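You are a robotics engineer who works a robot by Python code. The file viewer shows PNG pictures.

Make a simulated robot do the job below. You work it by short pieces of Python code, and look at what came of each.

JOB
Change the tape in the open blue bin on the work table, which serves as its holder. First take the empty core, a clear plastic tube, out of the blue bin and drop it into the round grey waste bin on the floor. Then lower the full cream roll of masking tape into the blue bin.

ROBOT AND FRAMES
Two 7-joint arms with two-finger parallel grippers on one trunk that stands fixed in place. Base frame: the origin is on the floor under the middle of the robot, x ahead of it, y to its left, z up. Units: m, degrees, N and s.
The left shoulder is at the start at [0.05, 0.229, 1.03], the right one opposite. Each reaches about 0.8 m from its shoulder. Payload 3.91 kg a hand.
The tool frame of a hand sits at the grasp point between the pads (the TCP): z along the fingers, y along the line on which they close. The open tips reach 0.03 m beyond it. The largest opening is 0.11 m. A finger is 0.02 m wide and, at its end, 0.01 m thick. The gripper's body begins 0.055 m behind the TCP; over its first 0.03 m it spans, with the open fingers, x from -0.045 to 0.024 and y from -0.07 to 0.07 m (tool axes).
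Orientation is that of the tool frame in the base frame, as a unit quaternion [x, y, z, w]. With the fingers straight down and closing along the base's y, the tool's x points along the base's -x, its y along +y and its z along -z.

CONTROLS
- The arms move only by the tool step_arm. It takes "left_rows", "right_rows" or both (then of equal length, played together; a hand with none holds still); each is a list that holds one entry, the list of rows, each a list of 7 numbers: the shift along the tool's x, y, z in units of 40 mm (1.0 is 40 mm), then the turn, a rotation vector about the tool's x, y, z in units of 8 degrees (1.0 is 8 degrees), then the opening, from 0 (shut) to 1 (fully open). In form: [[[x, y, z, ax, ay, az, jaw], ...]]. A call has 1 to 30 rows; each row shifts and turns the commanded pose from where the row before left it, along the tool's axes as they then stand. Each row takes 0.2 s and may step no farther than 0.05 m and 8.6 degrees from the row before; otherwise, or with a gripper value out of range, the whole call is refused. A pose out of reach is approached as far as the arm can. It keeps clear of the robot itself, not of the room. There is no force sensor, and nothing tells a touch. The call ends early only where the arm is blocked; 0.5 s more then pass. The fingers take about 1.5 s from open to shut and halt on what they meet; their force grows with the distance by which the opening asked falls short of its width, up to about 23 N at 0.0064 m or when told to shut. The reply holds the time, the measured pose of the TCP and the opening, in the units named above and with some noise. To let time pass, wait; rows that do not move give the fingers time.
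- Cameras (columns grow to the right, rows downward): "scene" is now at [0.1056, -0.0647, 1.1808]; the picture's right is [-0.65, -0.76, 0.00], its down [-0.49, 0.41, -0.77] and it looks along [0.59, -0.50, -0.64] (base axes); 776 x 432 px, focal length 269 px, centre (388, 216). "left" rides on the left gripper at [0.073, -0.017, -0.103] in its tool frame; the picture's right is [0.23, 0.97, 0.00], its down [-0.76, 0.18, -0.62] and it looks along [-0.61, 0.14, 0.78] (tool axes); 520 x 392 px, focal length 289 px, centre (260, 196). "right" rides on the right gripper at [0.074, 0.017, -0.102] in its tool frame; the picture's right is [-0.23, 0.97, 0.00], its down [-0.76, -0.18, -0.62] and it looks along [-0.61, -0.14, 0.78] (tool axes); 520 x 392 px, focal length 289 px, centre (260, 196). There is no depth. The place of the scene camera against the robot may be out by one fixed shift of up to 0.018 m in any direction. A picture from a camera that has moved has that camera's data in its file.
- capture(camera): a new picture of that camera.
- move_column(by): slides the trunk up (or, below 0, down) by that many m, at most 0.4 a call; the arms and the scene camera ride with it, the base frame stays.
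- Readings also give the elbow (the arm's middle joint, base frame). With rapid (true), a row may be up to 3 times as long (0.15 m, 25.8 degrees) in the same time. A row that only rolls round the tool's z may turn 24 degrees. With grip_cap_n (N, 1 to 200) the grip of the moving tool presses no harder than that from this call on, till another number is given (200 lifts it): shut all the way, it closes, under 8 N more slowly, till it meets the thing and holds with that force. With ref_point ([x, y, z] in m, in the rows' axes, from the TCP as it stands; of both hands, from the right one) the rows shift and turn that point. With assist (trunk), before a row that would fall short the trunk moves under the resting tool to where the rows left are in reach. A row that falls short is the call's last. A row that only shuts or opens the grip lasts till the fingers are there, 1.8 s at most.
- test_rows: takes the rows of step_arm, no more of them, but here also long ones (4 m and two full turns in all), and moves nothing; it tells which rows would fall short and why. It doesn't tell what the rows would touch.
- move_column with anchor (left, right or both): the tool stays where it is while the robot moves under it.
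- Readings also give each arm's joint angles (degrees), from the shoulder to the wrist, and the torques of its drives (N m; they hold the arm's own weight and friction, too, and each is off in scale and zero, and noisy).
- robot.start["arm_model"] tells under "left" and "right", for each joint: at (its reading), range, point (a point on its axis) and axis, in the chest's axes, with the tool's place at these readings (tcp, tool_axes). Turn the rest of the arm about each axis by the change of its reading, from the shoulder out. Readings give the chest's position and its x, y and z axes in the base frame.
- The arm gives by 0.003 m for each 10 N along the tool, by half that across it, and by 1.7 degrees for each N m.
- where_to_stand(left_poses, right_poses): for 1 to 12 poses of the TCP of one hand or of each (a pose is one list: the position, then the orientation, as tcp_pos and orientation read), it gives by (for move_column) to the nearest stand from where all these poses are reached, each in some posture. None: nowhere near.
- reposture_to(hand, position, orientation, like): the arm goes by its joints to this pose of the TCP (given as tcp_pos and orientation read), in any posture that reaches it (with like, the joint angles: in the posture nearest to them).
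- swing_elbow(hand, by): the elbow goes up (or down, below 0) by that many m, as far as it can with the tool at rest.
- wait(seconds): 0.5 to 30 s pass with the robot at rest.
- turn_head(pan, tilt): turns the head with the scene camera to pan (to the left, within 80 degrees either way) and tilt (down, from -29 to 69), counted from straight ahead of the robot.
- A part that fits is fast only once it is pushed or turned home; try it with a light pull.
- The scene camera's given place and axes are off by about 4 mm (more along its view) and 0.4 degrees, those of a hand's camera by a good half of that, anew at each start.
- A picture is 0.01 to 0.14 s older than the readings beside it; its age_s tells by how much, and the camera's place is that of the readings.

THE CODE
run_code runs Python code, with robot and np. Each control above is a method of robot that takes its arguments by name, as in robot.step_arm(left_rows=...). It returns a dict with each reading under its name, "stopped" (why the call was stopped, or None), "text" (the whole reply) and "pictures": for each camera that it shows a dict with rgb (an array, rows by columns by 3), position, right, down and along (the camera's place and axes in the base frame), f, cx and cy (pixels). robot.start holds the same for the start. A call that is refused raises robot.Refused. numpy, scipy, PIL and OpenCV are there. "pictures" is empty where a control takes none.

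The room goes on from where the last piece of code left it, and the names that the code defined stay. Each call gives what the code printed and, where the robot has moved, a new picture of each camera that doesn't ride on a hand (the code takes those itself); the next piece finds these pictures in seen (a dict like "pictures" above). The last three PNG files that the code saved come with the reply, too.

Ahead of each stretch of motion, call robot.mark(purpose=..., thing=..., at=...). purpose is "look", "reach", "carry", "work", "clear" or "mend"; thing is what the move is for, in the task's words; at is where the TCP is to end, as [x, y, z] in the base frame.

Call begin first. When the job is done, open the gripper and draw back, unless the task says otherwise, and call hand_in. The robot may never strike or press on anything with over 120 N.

Request:
begin()

```text
The code runs in /workdir/runs/start0.
t: 0.0
left_tcp_pos: [0.4603, -0.0302, 1.1518]
left_orientation: [0.0, 1.0, 0.0, 0.0]
left_gripper_width: 0.1102
left_joint angles: [124.5, -4.1, -83.9, 46.3, -65.5, 115.2, -122.1]
left_joint torques: [18.29, 3.57, 3.66, -1.56, -0.01, 0.12, 0.05]
left_elbow: [0.304, 0.1869, 1.2052]
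right_tcp_pos: [0.3235, -0.3449, 1.1018]
right_orientation: [0.001, 1.0, 0.0, 0.0]
right_gripper_width: 0.1101
right_joint angles: [-1.9, 122.4, 32.2, 106.7, -49.1, 104.5, -147.7]
right_joint torques: [5.79, 8.73, 4.16, -3.53, -0.01, 0.08, -0.03]
right_elbow: [0.0716, -0.4853, 1.2021]
trunk travel left (down, up): [-0.25, 0.253]
chest position: [0.0004, 0.0005, 1.0299]
chest axes: [[1.0, 0.0, 0.0], [0.0, 1.0, 0.0], [0.0, 0.0, 1.0]]
head pan, tilt: [-40.3, 39.7]
at 0 s; pictures: scene
```

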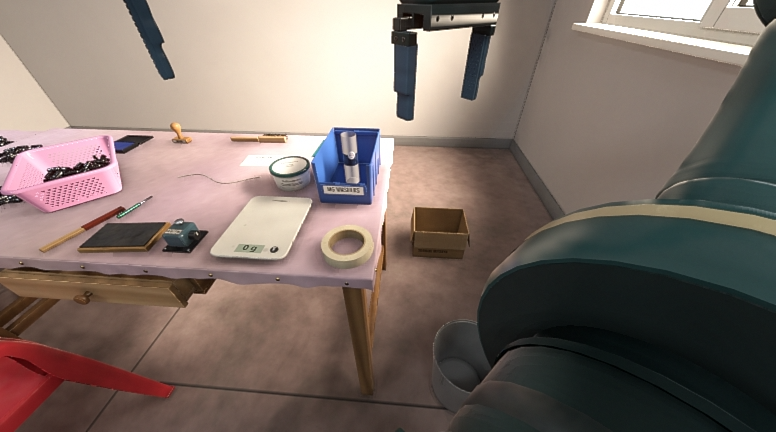

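```python
from PIL import Image
import cv2, json
print({k:v for k,v in robot.start.items() if k not in('pictures','text')})
p=robot.start['pictures']['scene']
print({k:v for k,v in p.items() if k!='rgb'})
def save(p,name,box=None,s=1):
    im=Image.fromarray(np.asarray(p['rgb']).astype(np.uint8))
    if box: im=im.crop(box)
    if s!=1: im=im.resize((int(im.width*s),int(im.height*s)),Image.LANCZOS)
    im.save(name)
S0=p
save(p,'a.png',(260,110,420,290),6)
L0=robot.capture(camera='left')['pictures']['left']
R0=robot.capture(camera='right')['pictures']['right']
save(L0,'l.png',s=2);save(R0,'r.png',s=2)
for q in (L0,R0): print({k:v for k,v in q.items() if k!='rgb'})
```

```text
{'stopped': None, 't': 0.0, 'left_tcp_pos': [0.4603, -0.0302, 1.1518], 'left_orientation': [0.0, 1.0, 0.0, 0.0], 'left_gripper_width': 0.1102, 'left_joint angles': [124.5, -4.1, -83.9, 46.3, -65.5, 115.2, -122.1], 'left_joint torques': [18.29, 3.57, 3.66, -1.56, -0.01, 0.12, 0.05], 'left_elbow': [0.304, 0.1869, 1.2052], 'right_tcp_pos': [0.3235, -0.3449, 1.1018], 'right_orientation': [0.001, 1.0, 0.0, 0.0], 'right_gripper_width': 0.1101, 'right_joint angles': [-1.9, 122.4, 32.2, 106.7, -49.1, 104.5, -147.7], 'right_joint torques': [5.79, 8.73, 4.16, -3.53, -0.01, 0.08, -0.03], 'right_elbow': [0.0716, -0.4853, 1.2021], 'trunk travel left (down, up)': [-0.25, 0.253], 'chest position': [0.0004, 0.0005, 1.0299], 'chest axes': [[1.0, 0.0, 0.0], [0.0, 1.0, 0.0], [0.0, 0.0, 1.0]], 'head pan, tilt': [-40.3, 39.7], 'arm_model': {'left': {'at': [124.47, -4.06, -83.87, 46.34, -65.5, 115.16, -122.12], 'range': [[-66.0, 170.0], [-23.0, 147.0], [-147.0, 147.0], [2.0, 144.0], [-164.0, 164.0], [-115.0, 115.0], [-172.0, 172.0]], 'point': [[0.05, 0.1646, 0.0], [0.05, 0.229, 0.0], [0.1265, 0.2224, 0.0525], [0.3026, 0.1872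, 0.176], [0.3624, 0.1263, 0.2243], [0.4607, -0.03, 0.3109], [0.4607, -0.03, 0.2559]], 'axis': [[0.0, -1.0, 0.0], [-0.566, 0.0, 0.8244], [-0.8223, 0.0707, -0.5646], [0.5565, -0.1066, -0.824], [-0.4821, 0.7663, -0.4247], [0.8465, 0.5323, -0.0004], [0.0006, -0.0003, 1.0]], 'slides': [False, False, False, False, False, False, False], 'tcp': [0.4606, -0.0299, 0.1209], 'tool_axes': [[-1.0, -0.0008, 0.0006], [-0.0008, 1.0, 0.0003], [-0.0006, 0.0003, -1.0]]}, 'right': {'at': [-1.86, 122.4, 32.2, 106.7, -49.09, 104.49, -147.71], 'range': [[-66.0, 170.0], [-23.0, 147.0], [-147.0, 147.0], [2.0, 144.0], [-164.0, 164.0], [-115.0, 115.0], [-172.0, 172.0]], 'point': [[0.05, -0.1646, 0.0], [0.05, -0.229, 0.0], [0.0516, -0.3075, 0.0498], [0.0726, -0.485, 0.1744], [0.1565, -0.45, 0.2112], [0.3236, -0.3447, 0.2623], [0.3236, -0.3448, 0.2073]], 'axis': [[0.0, -1.0, 0.0], [-0.9995, 0.0, 0.0325], [0.0174, -0.8444, 0.5355], [-0.5093, 0.4534, 0.7315], [0.8191, 0.5161, 0.2504], [-0.533, 0.8461, -0.0002], [0.0004, -0.0001, -1.0]], 'slides': [False, False, False, False, False, False, False], 'tcp': [0.3237, -0.3448, 0.0723], 'tool_axes': [[-1.0, 0.0013, -0.0004], [0.0013, 1.0, -0.0001], [0.0004, -0.0001, -1.0]]}}}
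{'position': array([ 0.1056, -0.0647,  1.1808]), 'right': array([-0.6468, -0.7627,  0.    ]), 'down': array([-0.4872,  0.4132, -0.7694]), 'along': array([ 0.5868, -0.4976, -0.6388]), 'f': 269.2, 'cx': 388.0, 'cy': 216.0, 'age_s': 0.046}
{'position': array([ 0.3877, -0.0468,  1.2535]), 'right': array([-2.267e-01,  9.740e-01, -7.000e-04]), 'down': array([0.7612, 0.1776, 0.6236]), 'along': array([ 0.6075,  0.1408, -0.7817]), 'f': 288.8, 'cx': 260.0, 'cy': 196.0, 'age_s': 0.047}
{'position': array([ 0.2504, -0.328 ,  1.2045]), 'right': array([ 2.273e-01,  9.738e-01, -1.000e-04]), 'down': array([ 0.7609, -0.1776,  0.624 ]), 'along': array([ 0.6077, -0.1419, -0.7814]), 'f': 288.8, 'cx': 260.0, 'cy': 196.0, 'age_s': 0.053}
at 0 s; pictures: a.png, l.png, r.png
```

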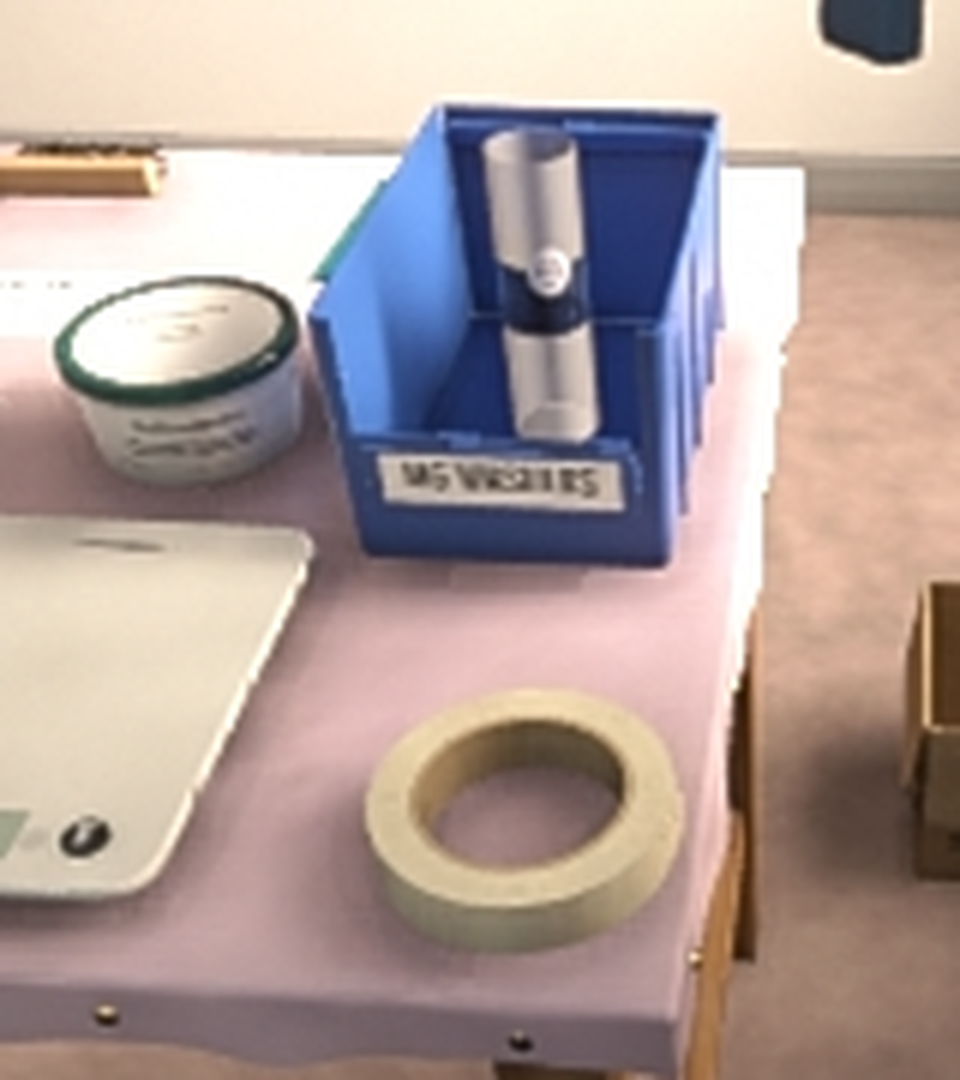

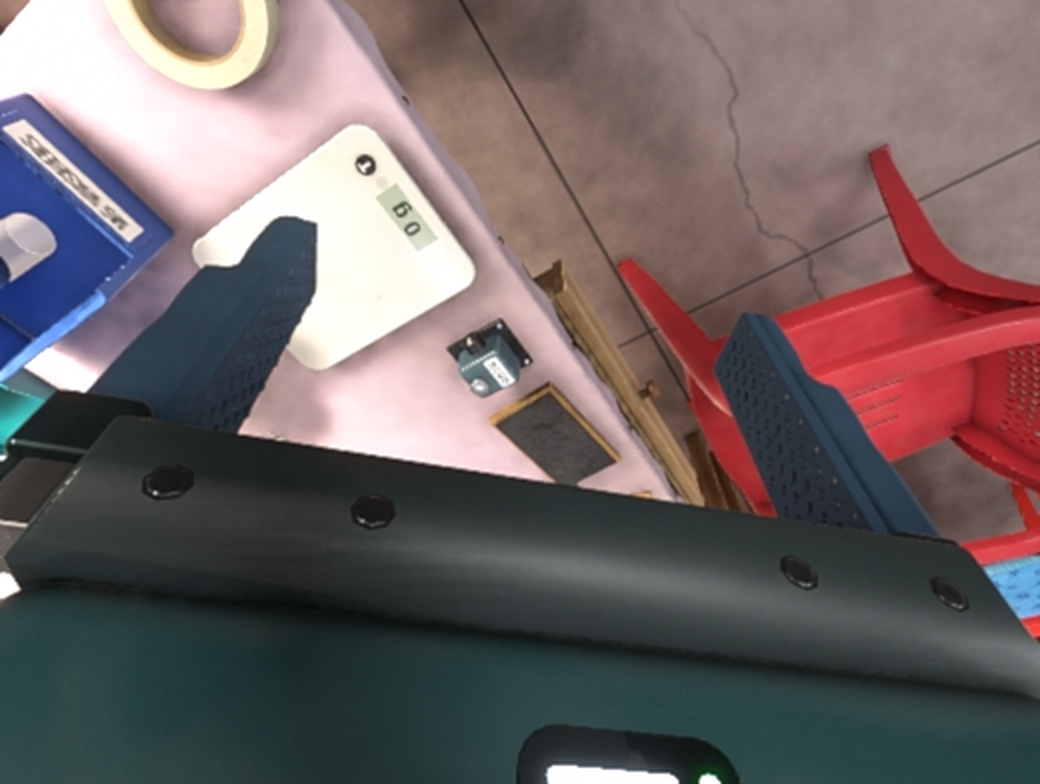

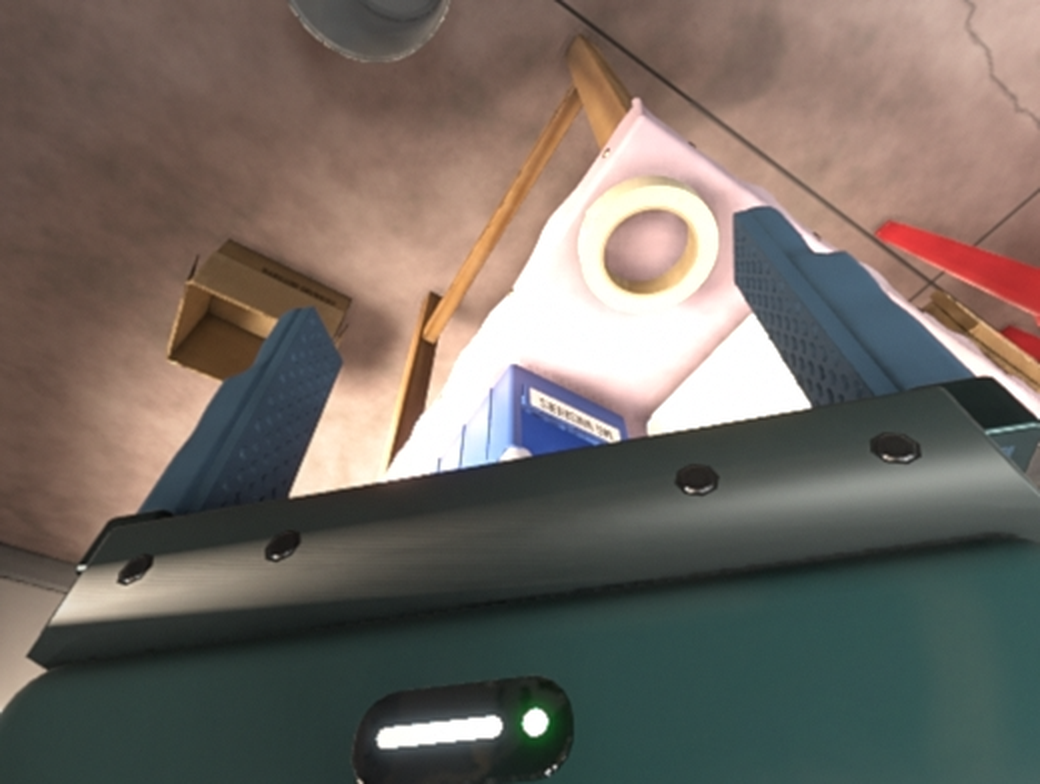

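```python
def ray(p,u,v):
    d=np.array(p['along'])+np.array(p['right'])*(u-p['cx'])/p['f']+np.array(p['down'])*(v-p['cy'])/p['f']
    return np.array(p['position']),d/np.linalg.norm(d)
def onz(p,u,v,z):
    o,d=ray(p,u,v); return o+d*(z-o[2])/d[2]
def proj(p,X):
    X=np.asarray(X,float)-np.array(p['position'])
    a=X@np.array(p['along'])
    return np.stack([p['cx']+p['f']*(X@np.array(p['right']))/a,p['cy']+p['f']*(X@np.array(p['down']))/a],-1)
def tri(*obs):
    A=np.zeros((3,3));b=np.zeros(3);rs=[]
    for p,u,v in obs:
        o,d=ray(p,u,v);M=np.eye(3)-np.outer(d,d);A+=M;b+=M@o;rs.append((o,M))
    X=np.linalg.solve(A,b)
    return X.round(4),[round(float(np.linalg.norm(M@(X-o))),4) for o,M in rs]
def avg(cam,n=5):
    ps=[robot.capture(camera=cam)['pictures'][cam] for i in range(n)]
    q=dict(ps[-1]); q['rgb']=np.mean([np.asarray(x['rgb'],float) for x in ps],0)
    for k in('position','right','down','along'): q[k]=np.mean([x[k] for x in ps],0)
    return q
from PIL import ImageDraw
def zoom(p,name,box,s,pts=None,grid=10,gamma=1):
    a=np.asarray(p['rgb'],float)
    a=255*(a/255)**gamma
    im=Image.fromarray(a.astype(np.uint8)).crop(box)
    im=im.resize((int(im.width*s),int(im.height*s)),Image.BICUBIC)
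    d=ImageDraw.Draw(im)
    for u in range((box[0]//grid+1)*grid,box[2],grid):
        x=(u-box[0])*s; d.line([x,0,x,8],fill='red'); d.text((x+2,8),str(u),fill='red')
    for v in range((box[1]//grid+1)*grid,box[3],grid):
        y=(v-box[1])*s; d.line([0,y,8,y],fill='red'); d.text((10,y-4),str(v),fill='red')
    if pts is not None:
        for u,v in np.asarray(pts).reshape(-1,2):
            x=(u-box[0])*s;y=(v-box[1])*s; d.ellipse([x-1.5,y-1.5,x+1.5,y+1.5],fill='red')
    im.save(name)
S0=avg('scene');L0=avg('left');R0=avg('right')
zoom(S0,'a.png',(295,115,400,215),10)
zoom(L0,'l.png',(0,0,150,210),6)
zoom(R0,'r.png',(200,40,380,245),6,gamma=2)
```

```text
at 0 s; pictures: a.png, l.png, r.png
```

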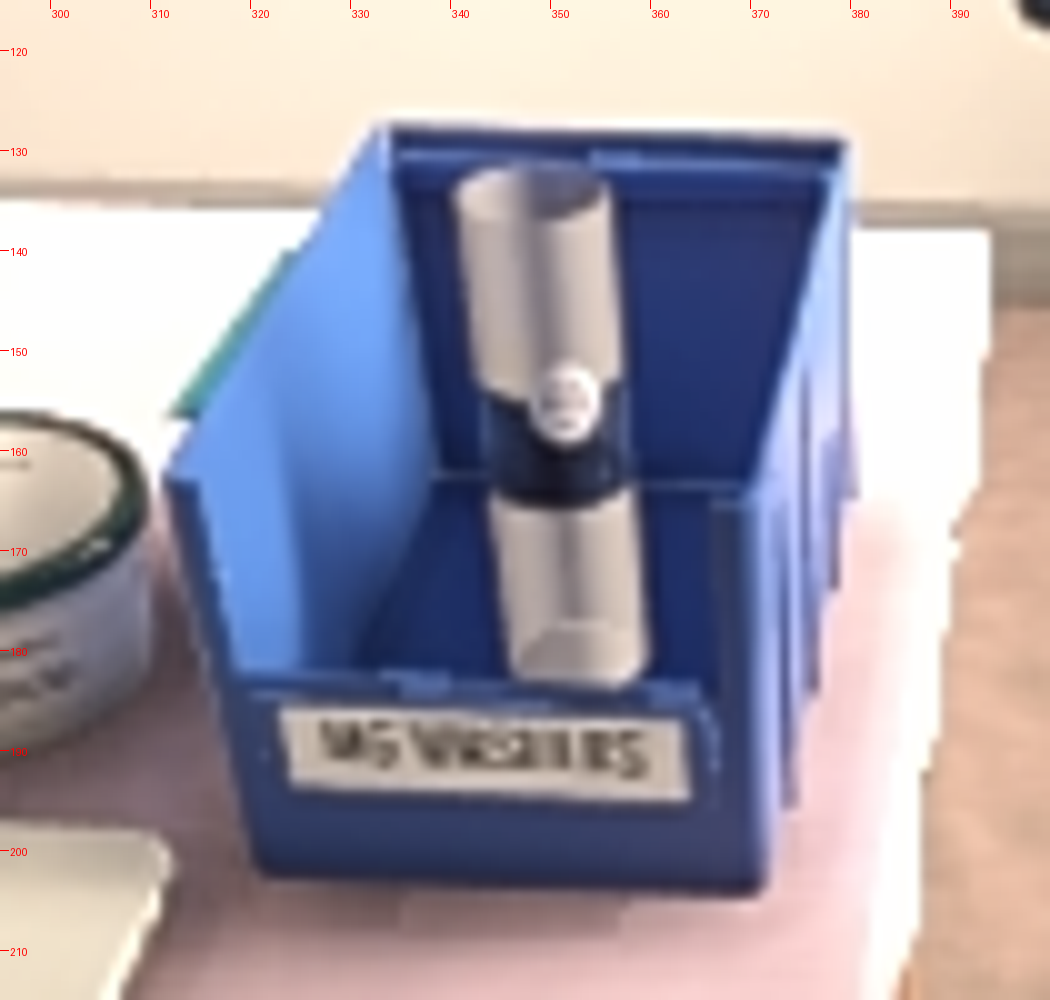

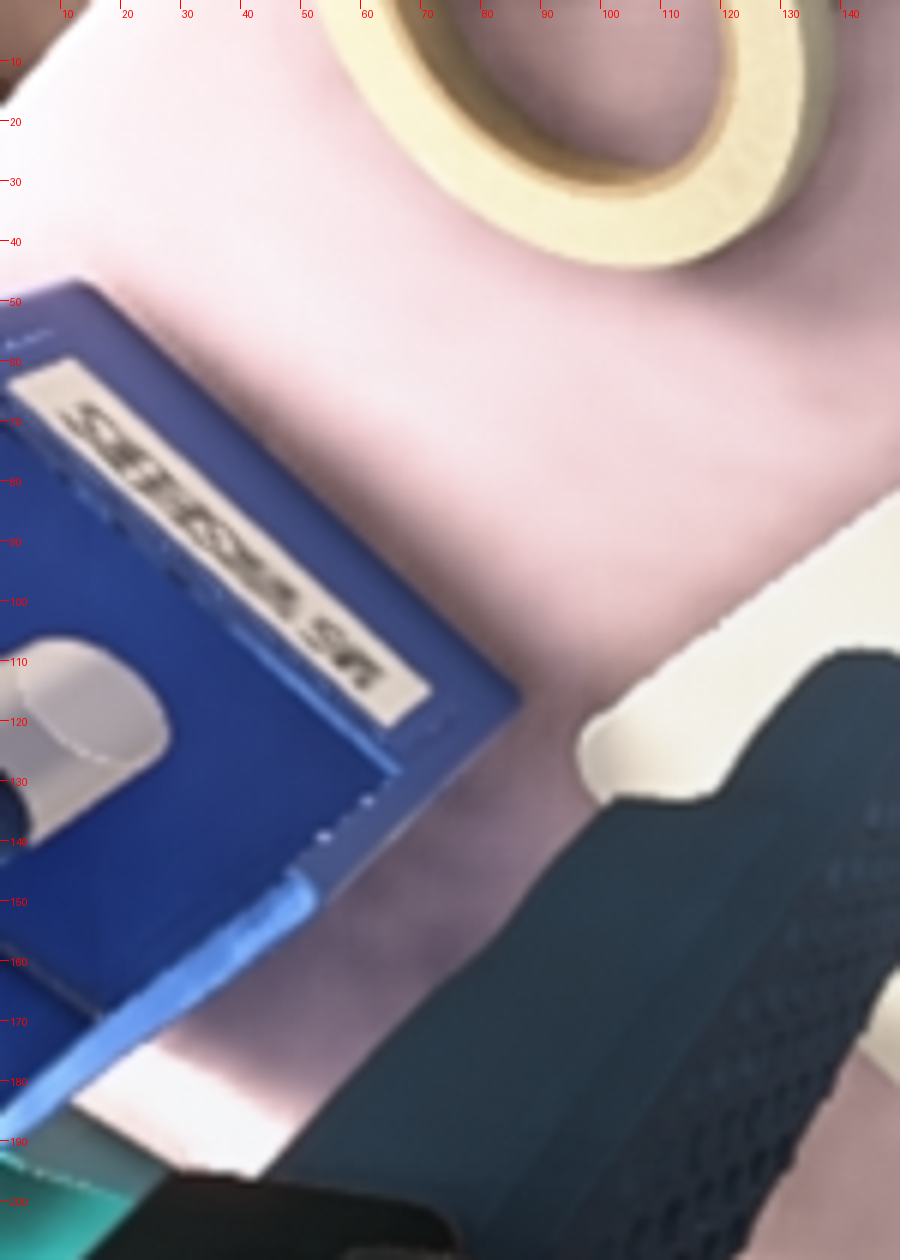

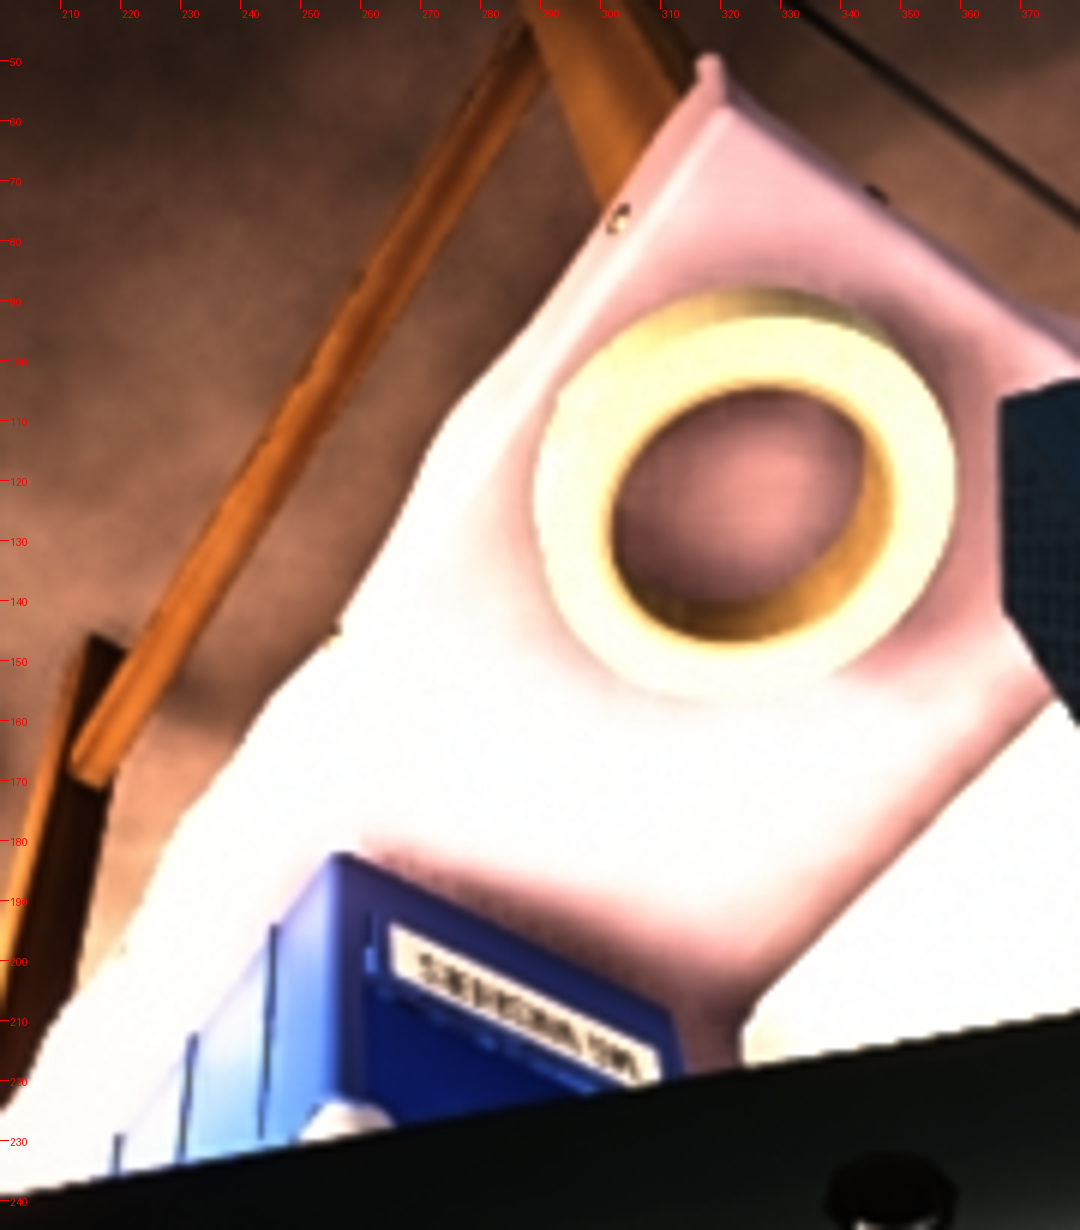

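```python
P={'lab_Stop':((363.5,187),(1.3,63.8),(265.2,202)),
'lab_Sbot':((364.1,195.1),(12.5,59.7),(264.8,193.7)),
'lab_Mbot':((324,193.5),(72,115),(309.8,215)),
'lab_Mtop':((323,185.7),(65,121.5),None),
'binL':((320.5,202.8),(87.2,116.7),(311.7,208.3)),
'binR':((371.8,204.3),(13.3,46.3),(256.2,181.8))}
for k,(s,l,r) in P.items():
    print(k,'SL',tri((S0,*s),(L0,*l)))
    if r: print('   LR',tri((L0,*l),(R0,*r)),'SR',tri((S0,*s),(R0,*r)))
zoom(S0,'a.png',(305,205,400,295),10)
zoom(S0,'b.png',(400,290,520,432),7,gamma=0.6)
zoom(R0,'r.png',(130,0,240,50),9,gamma=0.7)
```

```text
lab_Stop SL (array([ 0.5835, -0.3896,  0.8011]), [0.0016, 0.0016])
   LR (array([ 0.5864, -0.3967,  0.7939]), [0.0005, 0.0005]) SR (array([ 0.5908, -0.3958,  0.7915]), [0.0027, 0.0027])
lab_Sbot SL (array([ 0.5842, -0.3904,  0.7753]), [0.0018, 0.0018])
   LR (array([ 0.5869, -0.3972,  0.7683]), [0.0005, 0.0005]) SR (array([ 0.5915, -0.3964,  0.7653]), [0.0027, 0.0027])
lab_Mbot SL (array([ 0.6575, -0.3149,  0.7761]), [0.0026, 0.0026])
   LR (array([ 0.6599, -0.3201,  0.7709]), [0.0011, 0.0011]) SR (array([ 0.6667, -0.3184,  0.7655]), [0.0025, 0.0025])
lab_Mtop SL (array([ 0.6601, -0.3166,  0.7979]), [0.002, 0.002])
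binL SL (array([ 0.6757, -0.3085,  0.7387]), [0.0031, 0.0031])
   LR (array([ 0.6773, -0.3132,  0.7337]), [0.0019, 0.0019]) SR (array([ 0.6835, -0.311 ,  0.7281]), [0.0029, 0.0029])
binR SL (array([ 0.576 , -0.4078,  0.7415]), [0.0018, 0.0018])
   LR (array([ 0.5771, -0.4122,  0.7377]), [0.0005, 0.0005]) SR (array([ 0.5814, -0.412 ,  0.7335]), [0.0018, 0.0018])
at 0 s; pictures: a.png, b.png, r.png
```

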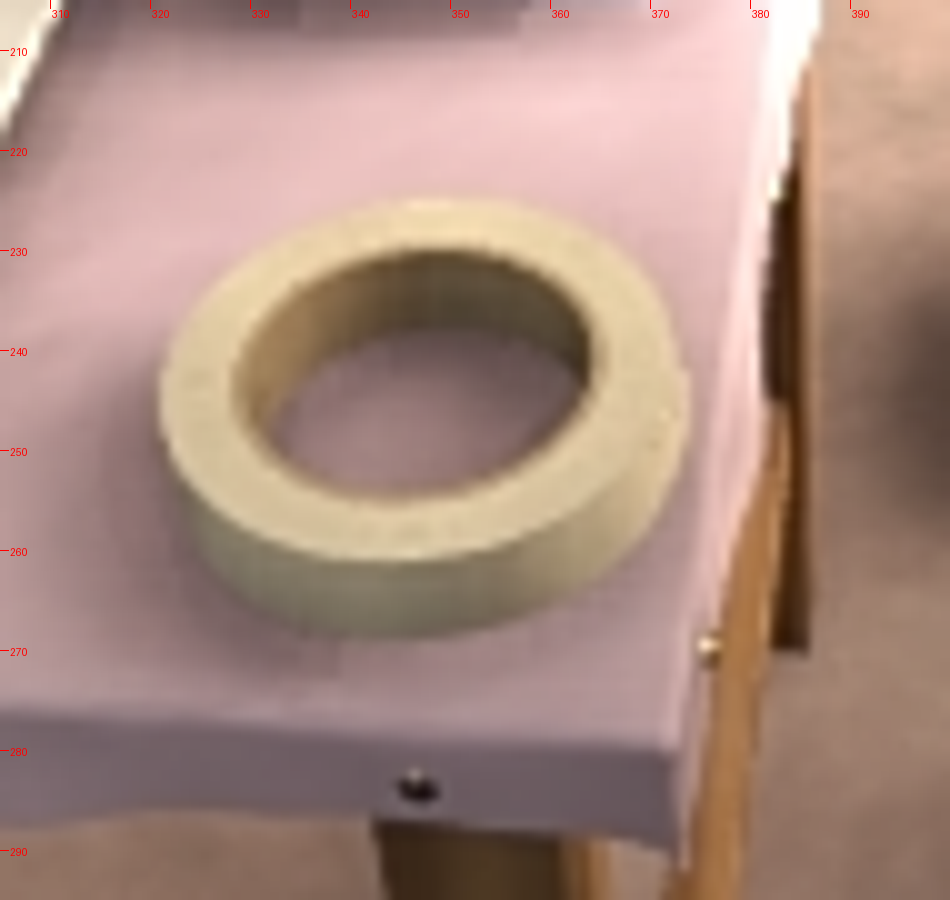

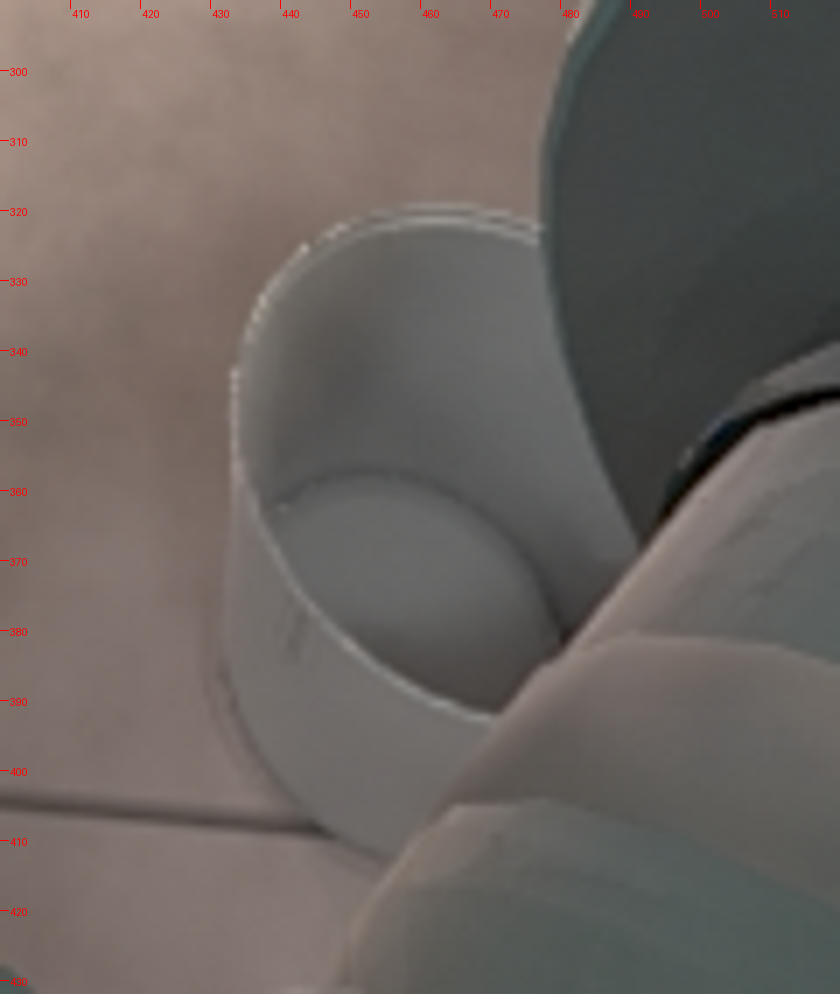

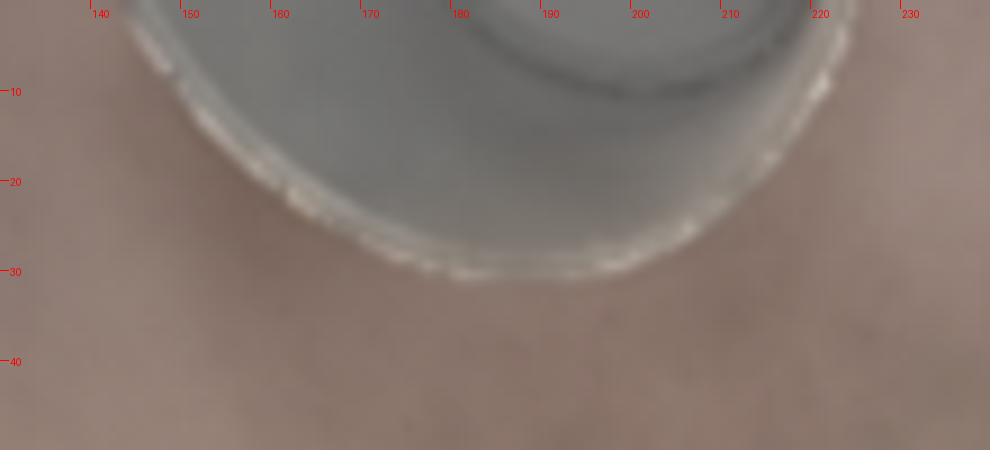

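```python
from scipy.optimize import least_squares
from scipy.spatial.transform import Rotation as Rot
keys=[k for k in P]
def shifted(p,t,r=(0,0,0)):
    q=dict(p);Rm=Rot.from_rotvec(r).as_matrix()
    q['position']=np.array(p['position'])+t
    for k in('right','down','along'): q[k]=Rm@np.array(p[k])
    return q
def circ(c,r,n=200):
    a=np.linspace(0,2*np.pi,n,endpoint=False); return np.stack([c[0]+r*np.cos(a),c[1]+r*np.sin(a),np.full(n,c[2])],1)
def cres(p,pts,c,r):
    out=[]
    for u,v in pts:
        X=onz(p,u,v,c[2]); d=X[:2]-c[:2]; Y=np.r_[c[:2]+d/np.linalg.norm(d)*r,c[2]]
        out.append(np.linalg.norm(proj(p,Y)-[u,v])*np.sign(np.linalg.norm(d)-r))
    return out
def cv(pts,o,s): return [(o[0]+x/s,o[1]+y/s) for x,y in pts]
tS_in=cv([(232,390),(300,287),(430,245),(550,272),(604,350),(550,455),(400,505),(270,465)],(305,205),10)
tS_out=cv([(160,405),(250,260),(440,197),(600,240),(678,350),(570,510),(390,562),(220,510)],(305,205),10)
tR_in=cv([(606,530),(660,425),(770,386),(860,418),(896,500),(850,600),(735,645),(640,610)],(200,40),6)
tR_out=cv([(535,500),(640,350),(780,316),(900,360),(956,470),(890,630),(600,660)],(200,40),6)
tL_in=cv([(378,0),(450,110),(540,180),(620,198),(700,165),(737,70)],(0,0),6)
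tL_out=cv([(320,0),(400,135),(520,235),(630,270),(740,228),(803,90)],(0,0),6)
def cams(x): return shifted(S0,x[0:3],x[3:6]),shifted(L0,x[6:9],x[9:12]),shifted(R0,x[12:15],x[15:18])
def res(x):
    S,L,R=cams(x);r=list(x[0:3]/0.01)+list(x[3:6]/0.005)+list(x[6:9]/0.002)+list(x[9:12]/0.003)+list(x[12:15]/0.002)+list(x[15:18]/0.003)
    c=x[18:21];ri,ro=x[21:23]
    for p,a,b in((S,tS_in,tS_out),(L,tL_in,tL_out),(R,tR_in,tR_out)):
        r+=list(np.array(cres(p,a,c,ri))/0.7)+list(np.array(cres(p,b,c,ro))/0.7)
    for i,k in enumerate(keys):
        X=x[23+3*i:26+3*i]
        for p,o in zip((S,L,R),P[k]):
            if o: r+=list((proj(p,X)-o)/(0.5 if 'lab' in k else 1.0))
    return np.array(r)
x0=np.r_[np.zeros(18),0.46,-0.25,0.76,0.038,0.055,np.concatenate([tri((S0,*P[k][0]),(L0,*P[k][1]))[0] for k in keys])]
f=least_squares(res,x0,x_scale=0.01);x=f.x
np.set_printoptions(precision=4,suppress=True,linewidth=150)
print(x[:18].reshape(-1,3),x[18:23],x[23:].reshape(-1,3),np.sqrt(np.mean(f.fun**2)))
Sc,Lc,Rc=cams(x);camx=x.copy()
tape=x[18:21].copy()
print('tape bottom',[ (z,np.round(np.mean(cres(Sc,cv([(250,598),(390,638),(540,605)],(305,205),10),np.r_[tape[:2],z],x[22])),2)) for z in(0.725,0.73,0.735,0.74)])
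# waste bin
wS=cv([(236,420),(255,305),(330,230),(430,205),(535,228),(275,545),(350,650),(440,705),(495,720)],(400,290),7)
wR=cv([(130,10),(200,125),(320,220),(470,278),(620,272),(750,190),(850,40)],(130,0),9)
def r2(y): return cres(Sc,wS,y[:3],y[3])+cres(Rc,wR,y[:3],y[3])
g=least_squares(r2,[0.2,-0.55,0.3,0.12]);print('waste',g.x,g.fun)
wbS=cv([(275,510),(370,468),(470,505),(535,570),(562,635)],(400,290),7)
wbR=cv([(470,20),(550,75),(640,97),(720,85),(785,35)],(130,0),9)
def r3(y): return cres(Sc,wbS,y[:3],y[3])+cres(Rc,wbR,y[:3],y[3])
g2=least_squares(r3,[0.2,-0.55,0.0,0.1]);print('waste bottom',g2.x,g2.fun)
print('tube bottom',tri((Sc,353,180.5),(Lc,15.8,116.8)))
```

```text
[[-0.0074 -0.0011  0.0001]
 [-0.0011 -0.0022 -0.0011]
 [ 0.0003 -0.0002 -0.0005]
 [ 0.0003  0.0008  0.0013]
 [-0.      0.0002  0.0005]
 [-0.0002 -0.0007 -0.0009]] [ 0.4806 -0.2711  0.7559  0.0403  0.0568] [[ 0.5872 -0.3969  0.7931]
 [ 0.5878 -0.3975  0.7673]
 [ 0.661  -0.3201  0.7698]
 [ 0.6646 -0.3222  0.7908]
 [ 0.6786 -0.3132  0.7324]
 [ 0.5783 -0.4132  0.7355]] 0.6206257297988808
tape bottom [(0.725, np.float64(-2.15)), (0.73, np.float64(-0.8)), (0.735, np.float64(0.6)), (0.74, np.float64(2.03))]
waste [ 0.2324 -0.5397  0.2408  0.1216] [-0.8263 -0.1544 -0.1947 -0.0544 -0.2528 -1.0363  0.2561  0.2509 -0.0203 -0.4357  0.6411 -0.038  -0.0727  0.3352  0.1103  0.9052]
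waste bottom [ 0.2317 -0.5421 -0.0312  0.0984] [-0.761   0.3126  0.0332  0.2719 -0.1688 -0.2568 -0.1025  0.1376  0.5352 -0.0684]
tube bottom (array([ 0.7074, -0.4419,  0.7377]), [0.0, 0.0])
at 0 s; pictures: none, as the robot has not moved
```

```python
bL=np.array([0.6786,-0.3132,0.733]);bR=np.array([0.5783,-0.4132,0.733])
ZT=0.733
bo=(bL+bR)/2; el=(bL-bR)/np.linalg.norm(bL-bR); ed=np.array([el[1],-el[0],0]); ez=np.array([0,0,1.])
def tob(X): X=np.asarray(X)-bo; return np.stack([X@el,X@ed,X@ez],-1)
def frb(l,d,h): return bo+l*el+d*ed+h*ez
def onplane(p,u,v,o0,n):
    o,d=ray(p,u,v); return o+d*((o0-o)@n)/(d@n)
print(bo,el,ed)
for k,s,l in(('front top L outer',(311.5,162),(53,150.5)),('front top L inner',(314.8,162.8),(48,145)),('lip L',(318.8,182.2),(66.8,128.3)),('floor back L',(338,162.2),(17,169.5))):
    X,e=tri((Sc,*s),(Lc,*l));print(k,tob(X),e)
for k,s in(('ftRo',(370.2,165)),('ftRi',(366.2,165)),('lipR',(365.8,184)),('lipL',(318.8,182.2)),('ftLo',(311.5,162)),('ftLi',(314.8,162.8))):
    print(k,tob(onplane(Sc,*s,bo,ed)))
for h in(0.11,0.12,0.13):
    print(h,[tob(onz(Sc,*s,ZT+h)) for s in((333.3,127.5),(379.7,129))])
print('back bottom R',tob(onz(Sc,380.7,165,ZT)))
tb=np.array([0.7074,-0.4419,0.7377]);print('tube b',tob(tb))
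tt=onplane(Sc,348.4,134.2,tb,ed);print('tube top',tt,tob(tt), np.linalg.norm(onplane(Sc,340.5,134.5,tb,ed)-onplane(Sc,356.2,134,tb,ed)))
print('table',[ (onz(Sc,*s,ZT),tob(onz(Sc,*s,ZT))) for s in((372,280),(394,138),(100,268))])
```

```text
[ 0.6284 -0.3632  0.733 ] [0.7082 0.706  0.    ] [ 0.706  -0.7082  0.    ]
front top L outer [ 0.0742 -0.0013  0.1247] [0.0005, 0.0005]
front top L inner [ 0.0646 -0.0041  0.1249] [0.0, 0.0]
lip L [ 0.0637 -0.0047  0.0688] [0.0001, 0.0001]
floor back L [0.0699 0.2169 0.009 ] [0.0015, 0.0015]
ftRo [-0.073   0.      0.1226]
ftRi [-0.063   0.      0.1222]
lipR [-0.0591 -0.      0.0667]
lipL [0.0656 0.     0.0657]
ftLo [0.0743 0.     0.1244]
ftLi [0.0663 0.     0.1226]
0.11 [array([0.0843, 0.261 , 0.11  ]), array([-0.0684,  0.2607,  0.11  ])]
0.12 [array([0.0769, 0.236 , 0.12  ]), array([-0.0713,  0.2357,  0.12  ])]
0.13 [array([0.0695, 0.211 , 0.13  ]), array([-0.0742,  0.2107,  0.13  ])]
back bottom R [-0.0736  0.2235  0.    ]
tube b [0.0003 0.1115 0.0047]
tube top [ 0.7076 -0.4417  0.8853] [0.0006 0.1115 0.1523] 0.0437351979192989
table [(array([ 0.3771, -0.2599,  0.733 ]), array([-0.105 , -0.2506, -0.    ])), (array([ 0.871 , -0.7539,  0.733 ]), array([-0.104 ,  0.4479, -0.    ])), (array([0.7751, 0.1601, 0.733 ]), array([ 0.4733, -0.2671,  0.    ]))]
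at 0 s; pictures: none, as the robot has not moved
```

```python
AM=robot.start['arm_model']['right']
def fk(q,chest=1.03,full=False):
    Rm=np.eye(3);t=np.zeros(3);pts=[]
    for i in range(7):
        a=np.array(AM['axis'][i]);a=a/np.linalg.norm(a);p=np.array(AM['point'][i])
        pts.append(Rm@p+t+[0,0,chest])
        Ri=Rot.from_rotvec(a*np.radians(q[i]-AM['at'][i])).as_matrix()
        t=Rm@(p-Ri@p)+t;Rm=Rm@Ri
    out=(Rm@np.array(AM['tcp'])+t+[0,0,chest],Rm@np.array(AM['tool_axes']).T)
    return out+(np.array(pts),) if full else out
rng_=np.array(AM['range'])
def ik(p,Rm,q0,chest=1.03,w=1e-4):
    def r(q):
        a,b=fk(q,chest);return np.r_[a-p,0.2*Rot.from_matrix(b@Rm.T).as_rotvec(),w*np.radians(q-q0)]
    s=least_squares(r,np.clip(q0,rng_[:,0]+1,rng_[:,1]-1),bounds=(rng_[:,0],rng_[:,1]));return s.x.round(1),round(float(np.linalg.norm(s.fun[:6])),4)
RD=Rot.from_quat([0,1,0,0]).as_matrix()
def rz(a): return Rot.from_euler('z',a,degrees=True).as_matrix()
def ry(a): return Rot.from_euler('y',a,degrees=True).as_matrix()
def rx(a): return Rot.from_euler('x',a,degrees=True).as_matrix()
def Rtilt(az,tilt,roll=0): return rz(az)@ry(-tilt)@RD@rz(roll)
def rows_from(poses,p0,R0_):
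    rows=[];p=np.array(p0);Rm=R0_
    for a,b,j in poses:
        rows.append([*map(float,Rm.T@(a-p)/0.04),*map(float,np.degrees(Rot.from_matrix(Rm.T@b).as_rotvec())/8),float(j)]);p=np.array(a);Rm=b
    return rows
cp=np.array(robot.start['right_tcp_pos']);cR=Rot.from_quat(robot.start['right_orientation']).as_matrix()
q0=np.array(AM['at'])
G=np.array([0.7074,-0.4419,0.865])
for roll in(0,180):
    Rg=Rtilt(-45,45,roll);print(roll,Rg[:,0],Rg[:,2],ik(G,Rg,q0))
Rg=Rtilt(-45,45,0)
poses=[(G-0.09*Rg[:,2],Rg,.7),(G,Rg,.7),(G+[-0.06,0.06,0.11],Rg,0),(np.array([0.35,-0.55,0.95]),Rg,0),(np.array([0.232,-0.535,0.42]),Rtilt(-60,30),0)]
print(robot.test_rows(right_rows=[rows_from(poses,cp,cR)])['text'])
for roll in(90,-90):
  for tilt in(0,8,12,16,20):
    Rm=Rtilt(-45,tilt,roll);pp=frb(0,0.04,0.04)
    print(roll,tilt,Rm[:,0],ik(pp,Rm,q0,0.96),robot.where_to_stand(right_poses=[[*map(float,pp),*map(float,Rot.from_matrix(Rm).as_quat())]])['text'])
```

```text
0 [-0.5     0.5    -0.7071] [ 0.5    -0.5    -0.7071] (array([-66. , 147. ,  32. ,  62.6, -99.7,  42.6, -95.2]), 0.0316)
180 [ 0.5    -0.5     0.7071] [ 0.5    -0.5    -0.7071] (array([ -59.9,  147. ,    4.4,   68.5, -164. ,    0.5, -172. ]), 0.1393)
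right hand would fall short: row 2, 3, 5 (row 2: joint 1, 2 at its end (1 is at the shoulder); short by 0.058 m and 0.0 degrees; another posture of the arm reaches the last pose; with assist the robot looks for a place from which the rows are in reach)
90 0 [0.7071 0.7071 0.    ] (array([-66. , 147. ,  32.8,  53.4, -46.4,  62.1, -42.4]), 0.0504) by: None
90 8 [ 0.7071  0.7071 -0.    ] (array([-66. , 147. ,  34.3,  56.1, -55. ,  58.7, -36.8]), 0.0381) by: None
90 12 [ 0.7071  0.7071 -0.    ] (array([-66. , 147. ,  35. ,  57.7, -59.7,  57.1, -33.5]), 0.0325) by: None
90 16 [ 0.7071  0.7071 -0.    ] (array([-66. , 147. ,  35.5,  59.3, -64.7,  55.5, -29.7]), 0.0274) by: None
90 20 [ 0.7071  0.7071 -0.    ] (array([-66. , 147. ,  36. ,  61.2, -70.1,  54.2, -25.5]), 0.0228) by: 0.0
-90 0 [-0.7071 -0.7071  0.    ] (array([ -66. ,  142.6,   41.7,   75.1,  -86.9,   54.6, -172. ]), 0.117) by: None
-90 8 [-0.7071 -0.7071 -0.    ] (array([ -65.4,  144.7,   38.2,   74.8,  -90. ,   52.1, -172. ]), 0.0968) by: None
-90 12 [-0.7071 -0.7071 -0.    ] (array([ -64.1,  146.6,   34.2,   74.9,  -90. ,   49.5, -172. ]), 0.0864) by: None
-90 16 [-0.7071 -0.7071 -0.    ] (array([ -63.9,  147. ,   33.3,   75. ,  -91.8,   48.9, -172. ]), 0.0759) by: None
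-90 20 [-0.7071 -0.7071 -0.    ] (array([ -64.2,  147. ,   33.4,   74.9,  -94.2,   48.9, -172. ]), 0.0653) by: 0.0
at 0 s; pictures: scene
```

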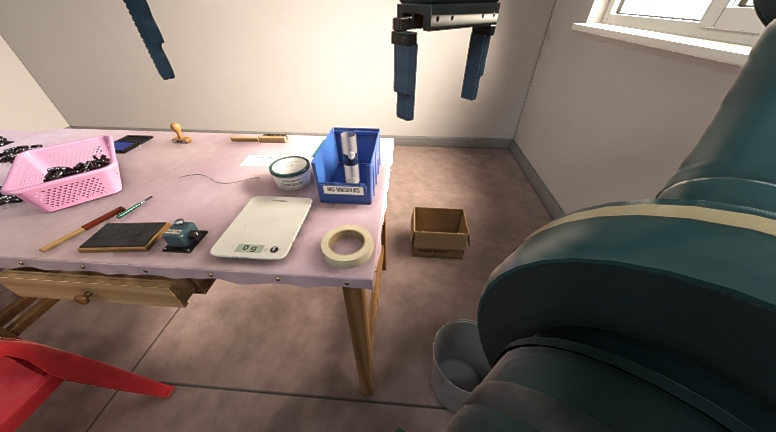

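```python
def sols(p,Rm,chest=1.03,n=25,seed=0):
    rs=np.random.RandomState(seed);out=[]
    for i in range(n):
        qi=rs.uniform(rng_[:,0],rng_[:,1]);qi[0]=rs.uniform(0,150);qi[1]=rs.uniform(0,70)
        q,e=ik(p,Rm,qi,chest)
        out.append((e,q))
    out.sort(key=lambda t:(t[0]>0.001 and t[0],-np.min(np.minimum(t[1]-rng_[:,0],rng_[:,1]-t[1]))))
    return out
for name,p,Rm,ch in(('tube0',G,Rtilt(-45,45,0),1.0),('tube180',G,Rtilt(-45,45,180),1.0),('waste0',np.array([0.232,-0.535,0.42]),Rtilt(-60,35,0),1.0),
   ('tape90',tape-0.048*ed,Rtilt(-45,0,90),1.0),('tape-90',tape-0.048*ed,Rtilt(-45,0,-90),1.0),('place90',frb(0,0.04,0.04),Rtilt(-45,20,90),0.96),('place-90',frb(0,0.04,0.04),Rtilt(-45,20,-90),0.96)):
    print(name)
    for e,q in sols(p,Rm,ch,14)[:5]: print('  ',e,q,fk(q,ch,True)[2][3])
```

```text
tube0
   0.0 [ 78.4  32.6 -60.5  47.4  29.7 -74.   57.3] [ 0.3169 -0.3813  0.9552]
   0.0 [ 75.5  30.9 -51.8  47.4  23.4 -75.4  54.4] [ 0.3184 -0.3747  0.9433]
   0.0 [ 70.2  25.9 -33.2  47.4   9.1 -77.4  47.4] [ 0.3225 -0.3545  0.9196]
   0.0 [ 100.2   33.2 -116.    47.4   67.7  -59.8   70.8] [ 0.3165 -0.3837  1.039 ]
   0.0 [ 69.8  -0.2  31.8  47.5 -47.6 -68.4  20.8] [ 0.3468 -0.2384  0.9089]
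tube180
   0.0 [  79.1   32.9  -62.2   47.4   30.9  -73.7 -122.1] [ 0.3167 -0.3825  0.9581]
   0.0 [  75.3   30.8  -51.3   47.4   23.   -75.5 -125.8] [ 0.3184 -0.3743  0.9425]
   0.0 [  66.2   10.6    5.4   47.4  -24.2  -75.3 -149.2] [ 0.3365 -0.2878  0.8954]
   0.0 [ 67.6   4.6  19.6  47.3 143.2  72.   25.1] [ 0.3423 -0.2605  0.8999]
   0.0 [ 104.8   30.6 -129.5   47.4   77.7  -55.1 -107.5] [ 0.3188 -0.3735  1.0578]
waste0
   0.0 [-10.4  60.5 -49.8  80.6  -5.2 -44.4 129.2] [ 0.0327 -0.4912  0.8345]
   0.0 [-24.6  16.3  20.6  80.6  -6.5 -38.6  55.8] [-0.056  -0.3227  0.7235]
   0.0 [ -6.1  62.  -56.6  80.6  -4.8 -44.6 132.9] [ 0.0439 -0.4948  0.8395]
   0.0 [  7.2  64.6 -76.5  80.6  -3.8 -45.1 142.4] [ 0.0734 -0.5006  0.8512]
   0.0 [-13.7  -0.9  44.1  80.6  -3.4 -36.7  21.4] [-0.0095 -0.238   0.6953]
tape90
   0.0 [ 104.    49.4 -118.1  105.7  -85.7   70.9    8.3] [ 0.261  -0.4528  1.0428]
   0.0 [  48.4   43.1  -44.8  105.7 -115.8  109.5    1.2] [ 0.2358 -0.4305  0.8539]
   0.0 [  81.2   52.9  -88.7  105.7   83.3  -85.9 -172. ] [ 0.2506 -0.4641  0.9693]
   0.0 [ 123.4   36.1 -147.   105.7  -68.4   51.4    3.2] [ 0.2737 -0.4028  1.1273]
   0.0 [  81.3   52.9  -88.7  105.7   83.3  -85.9 -172. ] [ 0.2506 -0.4641  0.9697]
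tape-90
   0.0 [  91.1   52.4 -101.3  105.7   87.8  -79.8    8.5] [ 0.2547 -0.4626  0.9999]
   0.0 [ 60.2  49.3 -61.4 105.7  72.9 -99.7   5.1] [ 0.2417 -0.4525  0.9012]
   0.0 [  55.2   47.2  -54.5  105.7   69.7 -103.5    3.8] [ 0.2393 -0.4453  0.8825]
   0.0 [  44.4   39.8  -38.5  105.7   60.  -113.6   -1.2] [ 0.2333 -0.4178  0.8351]
   0.0 [  43.1   38.5  -36.5  105.7   58.4 -115.    -2.1] [ 0.2325 -0.4126  0.8284]
place90
   0.0 [  77.    32.7  -59.4   48.4 -130.4   88.1  -35.5] [ 0.3155 -0.3819  0.9091]
   0.0 [ 72.1  29.5 -44.8  48.4  37.6 -91.9 140.5] [ 0.3177 -0.3693  0.8884]
   0.0 [ 102.8   31.9 -124.9   48.4  -80.5   66.5  -29.4] [ 0.3176 -0.3789  1.009 ]
   0.0 [ 70.8  28.2 -40.1  48.4  33.5 -93.  139.1] [ 0.3187 -0.3641  0.8826]
   0.0 [  99.5   33.6 -115.7   48.4   92.   -69.8  151. ] [ 0.3159 -0.3855  0.9956]
place-90
   0.0 [  99.    33.8 -114.5   48.4   91.   -70.2  -29. ] [ 0.3157 -0.3863  0.9936]
   0.0 [ 78.8  33.6 -64.2  48.4  53.3 -86.8 -34.4] [ 0.3147 -0.3855  0.9164]
   0.0 [ 78.3  33.4 -62.8  48.4  52.3 -87.1 -34.7] [ 0.3148 -0.3847  0.9144]
   0.0 [ 70.8  28.2 -40.1  48.4  33.5 -93.  -41. ] [ 0.3187 -0.3641  0.8826]
   0.0 [ 70.2  27.6 -38.1  48.4  31.8 -93.4 -41.6] [ 0.3191 -0.3616  0.8798]
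at 0 s; pictures: none, as the robot has not moved
```

```python
for q4 in(2,10,20,30,40,48,60):
    pts=fk([90,30,-90,q4,0,0,0],1.0,True)[2];print(q4,np.linalg.norm(pts[5]-pts[1]))
for tilt in(0,5,10,15,20):
    Rm=Rtilt(-45,tilt,90);pp=frb(0,0.04,0.04);print(tilt,ik(pp,Rm,np.array([100,30,-120,40,-80,66,-29.]),0.96))
zoom(S0,'a.png',(370,0,530,130),6,gamma=0.6)
zoom(R0,'r.png',(0,0,520,392),2,grid=50,gamma=0.6)
```

```text
2 0.6105623118877411
10 0.6111250292222
20 0.6076437027689583
30 0.5995390848610264
40 0.5868729079431311
48 0.5735193303865597
60 0.5482758357337859
0 (array([  92.3,   18.2, -121.3,    7.5,  -59.5,   85.9,  -56.7]), 0.0123)
5 (array([  92.2,   17.4, -121.2,    7.5,  -62.3,   83.7,  -55.7]), 0.0019)
10 (array([  96.6,   26.7, -116.4,   29.7,  -73.9,   76.9,  -43.3]), 0.0)
15 (array([  99.6,   30.3, -119.6,   40.5,  -77.8,   71.7,  -35.9]), 0.0)
20 (array([ 101.9,   32.4, -122.4,   48.4,  -82.6,   67.4,  -29.3]), 0.0)
at 0 s; pictures: a.png, r.png
```

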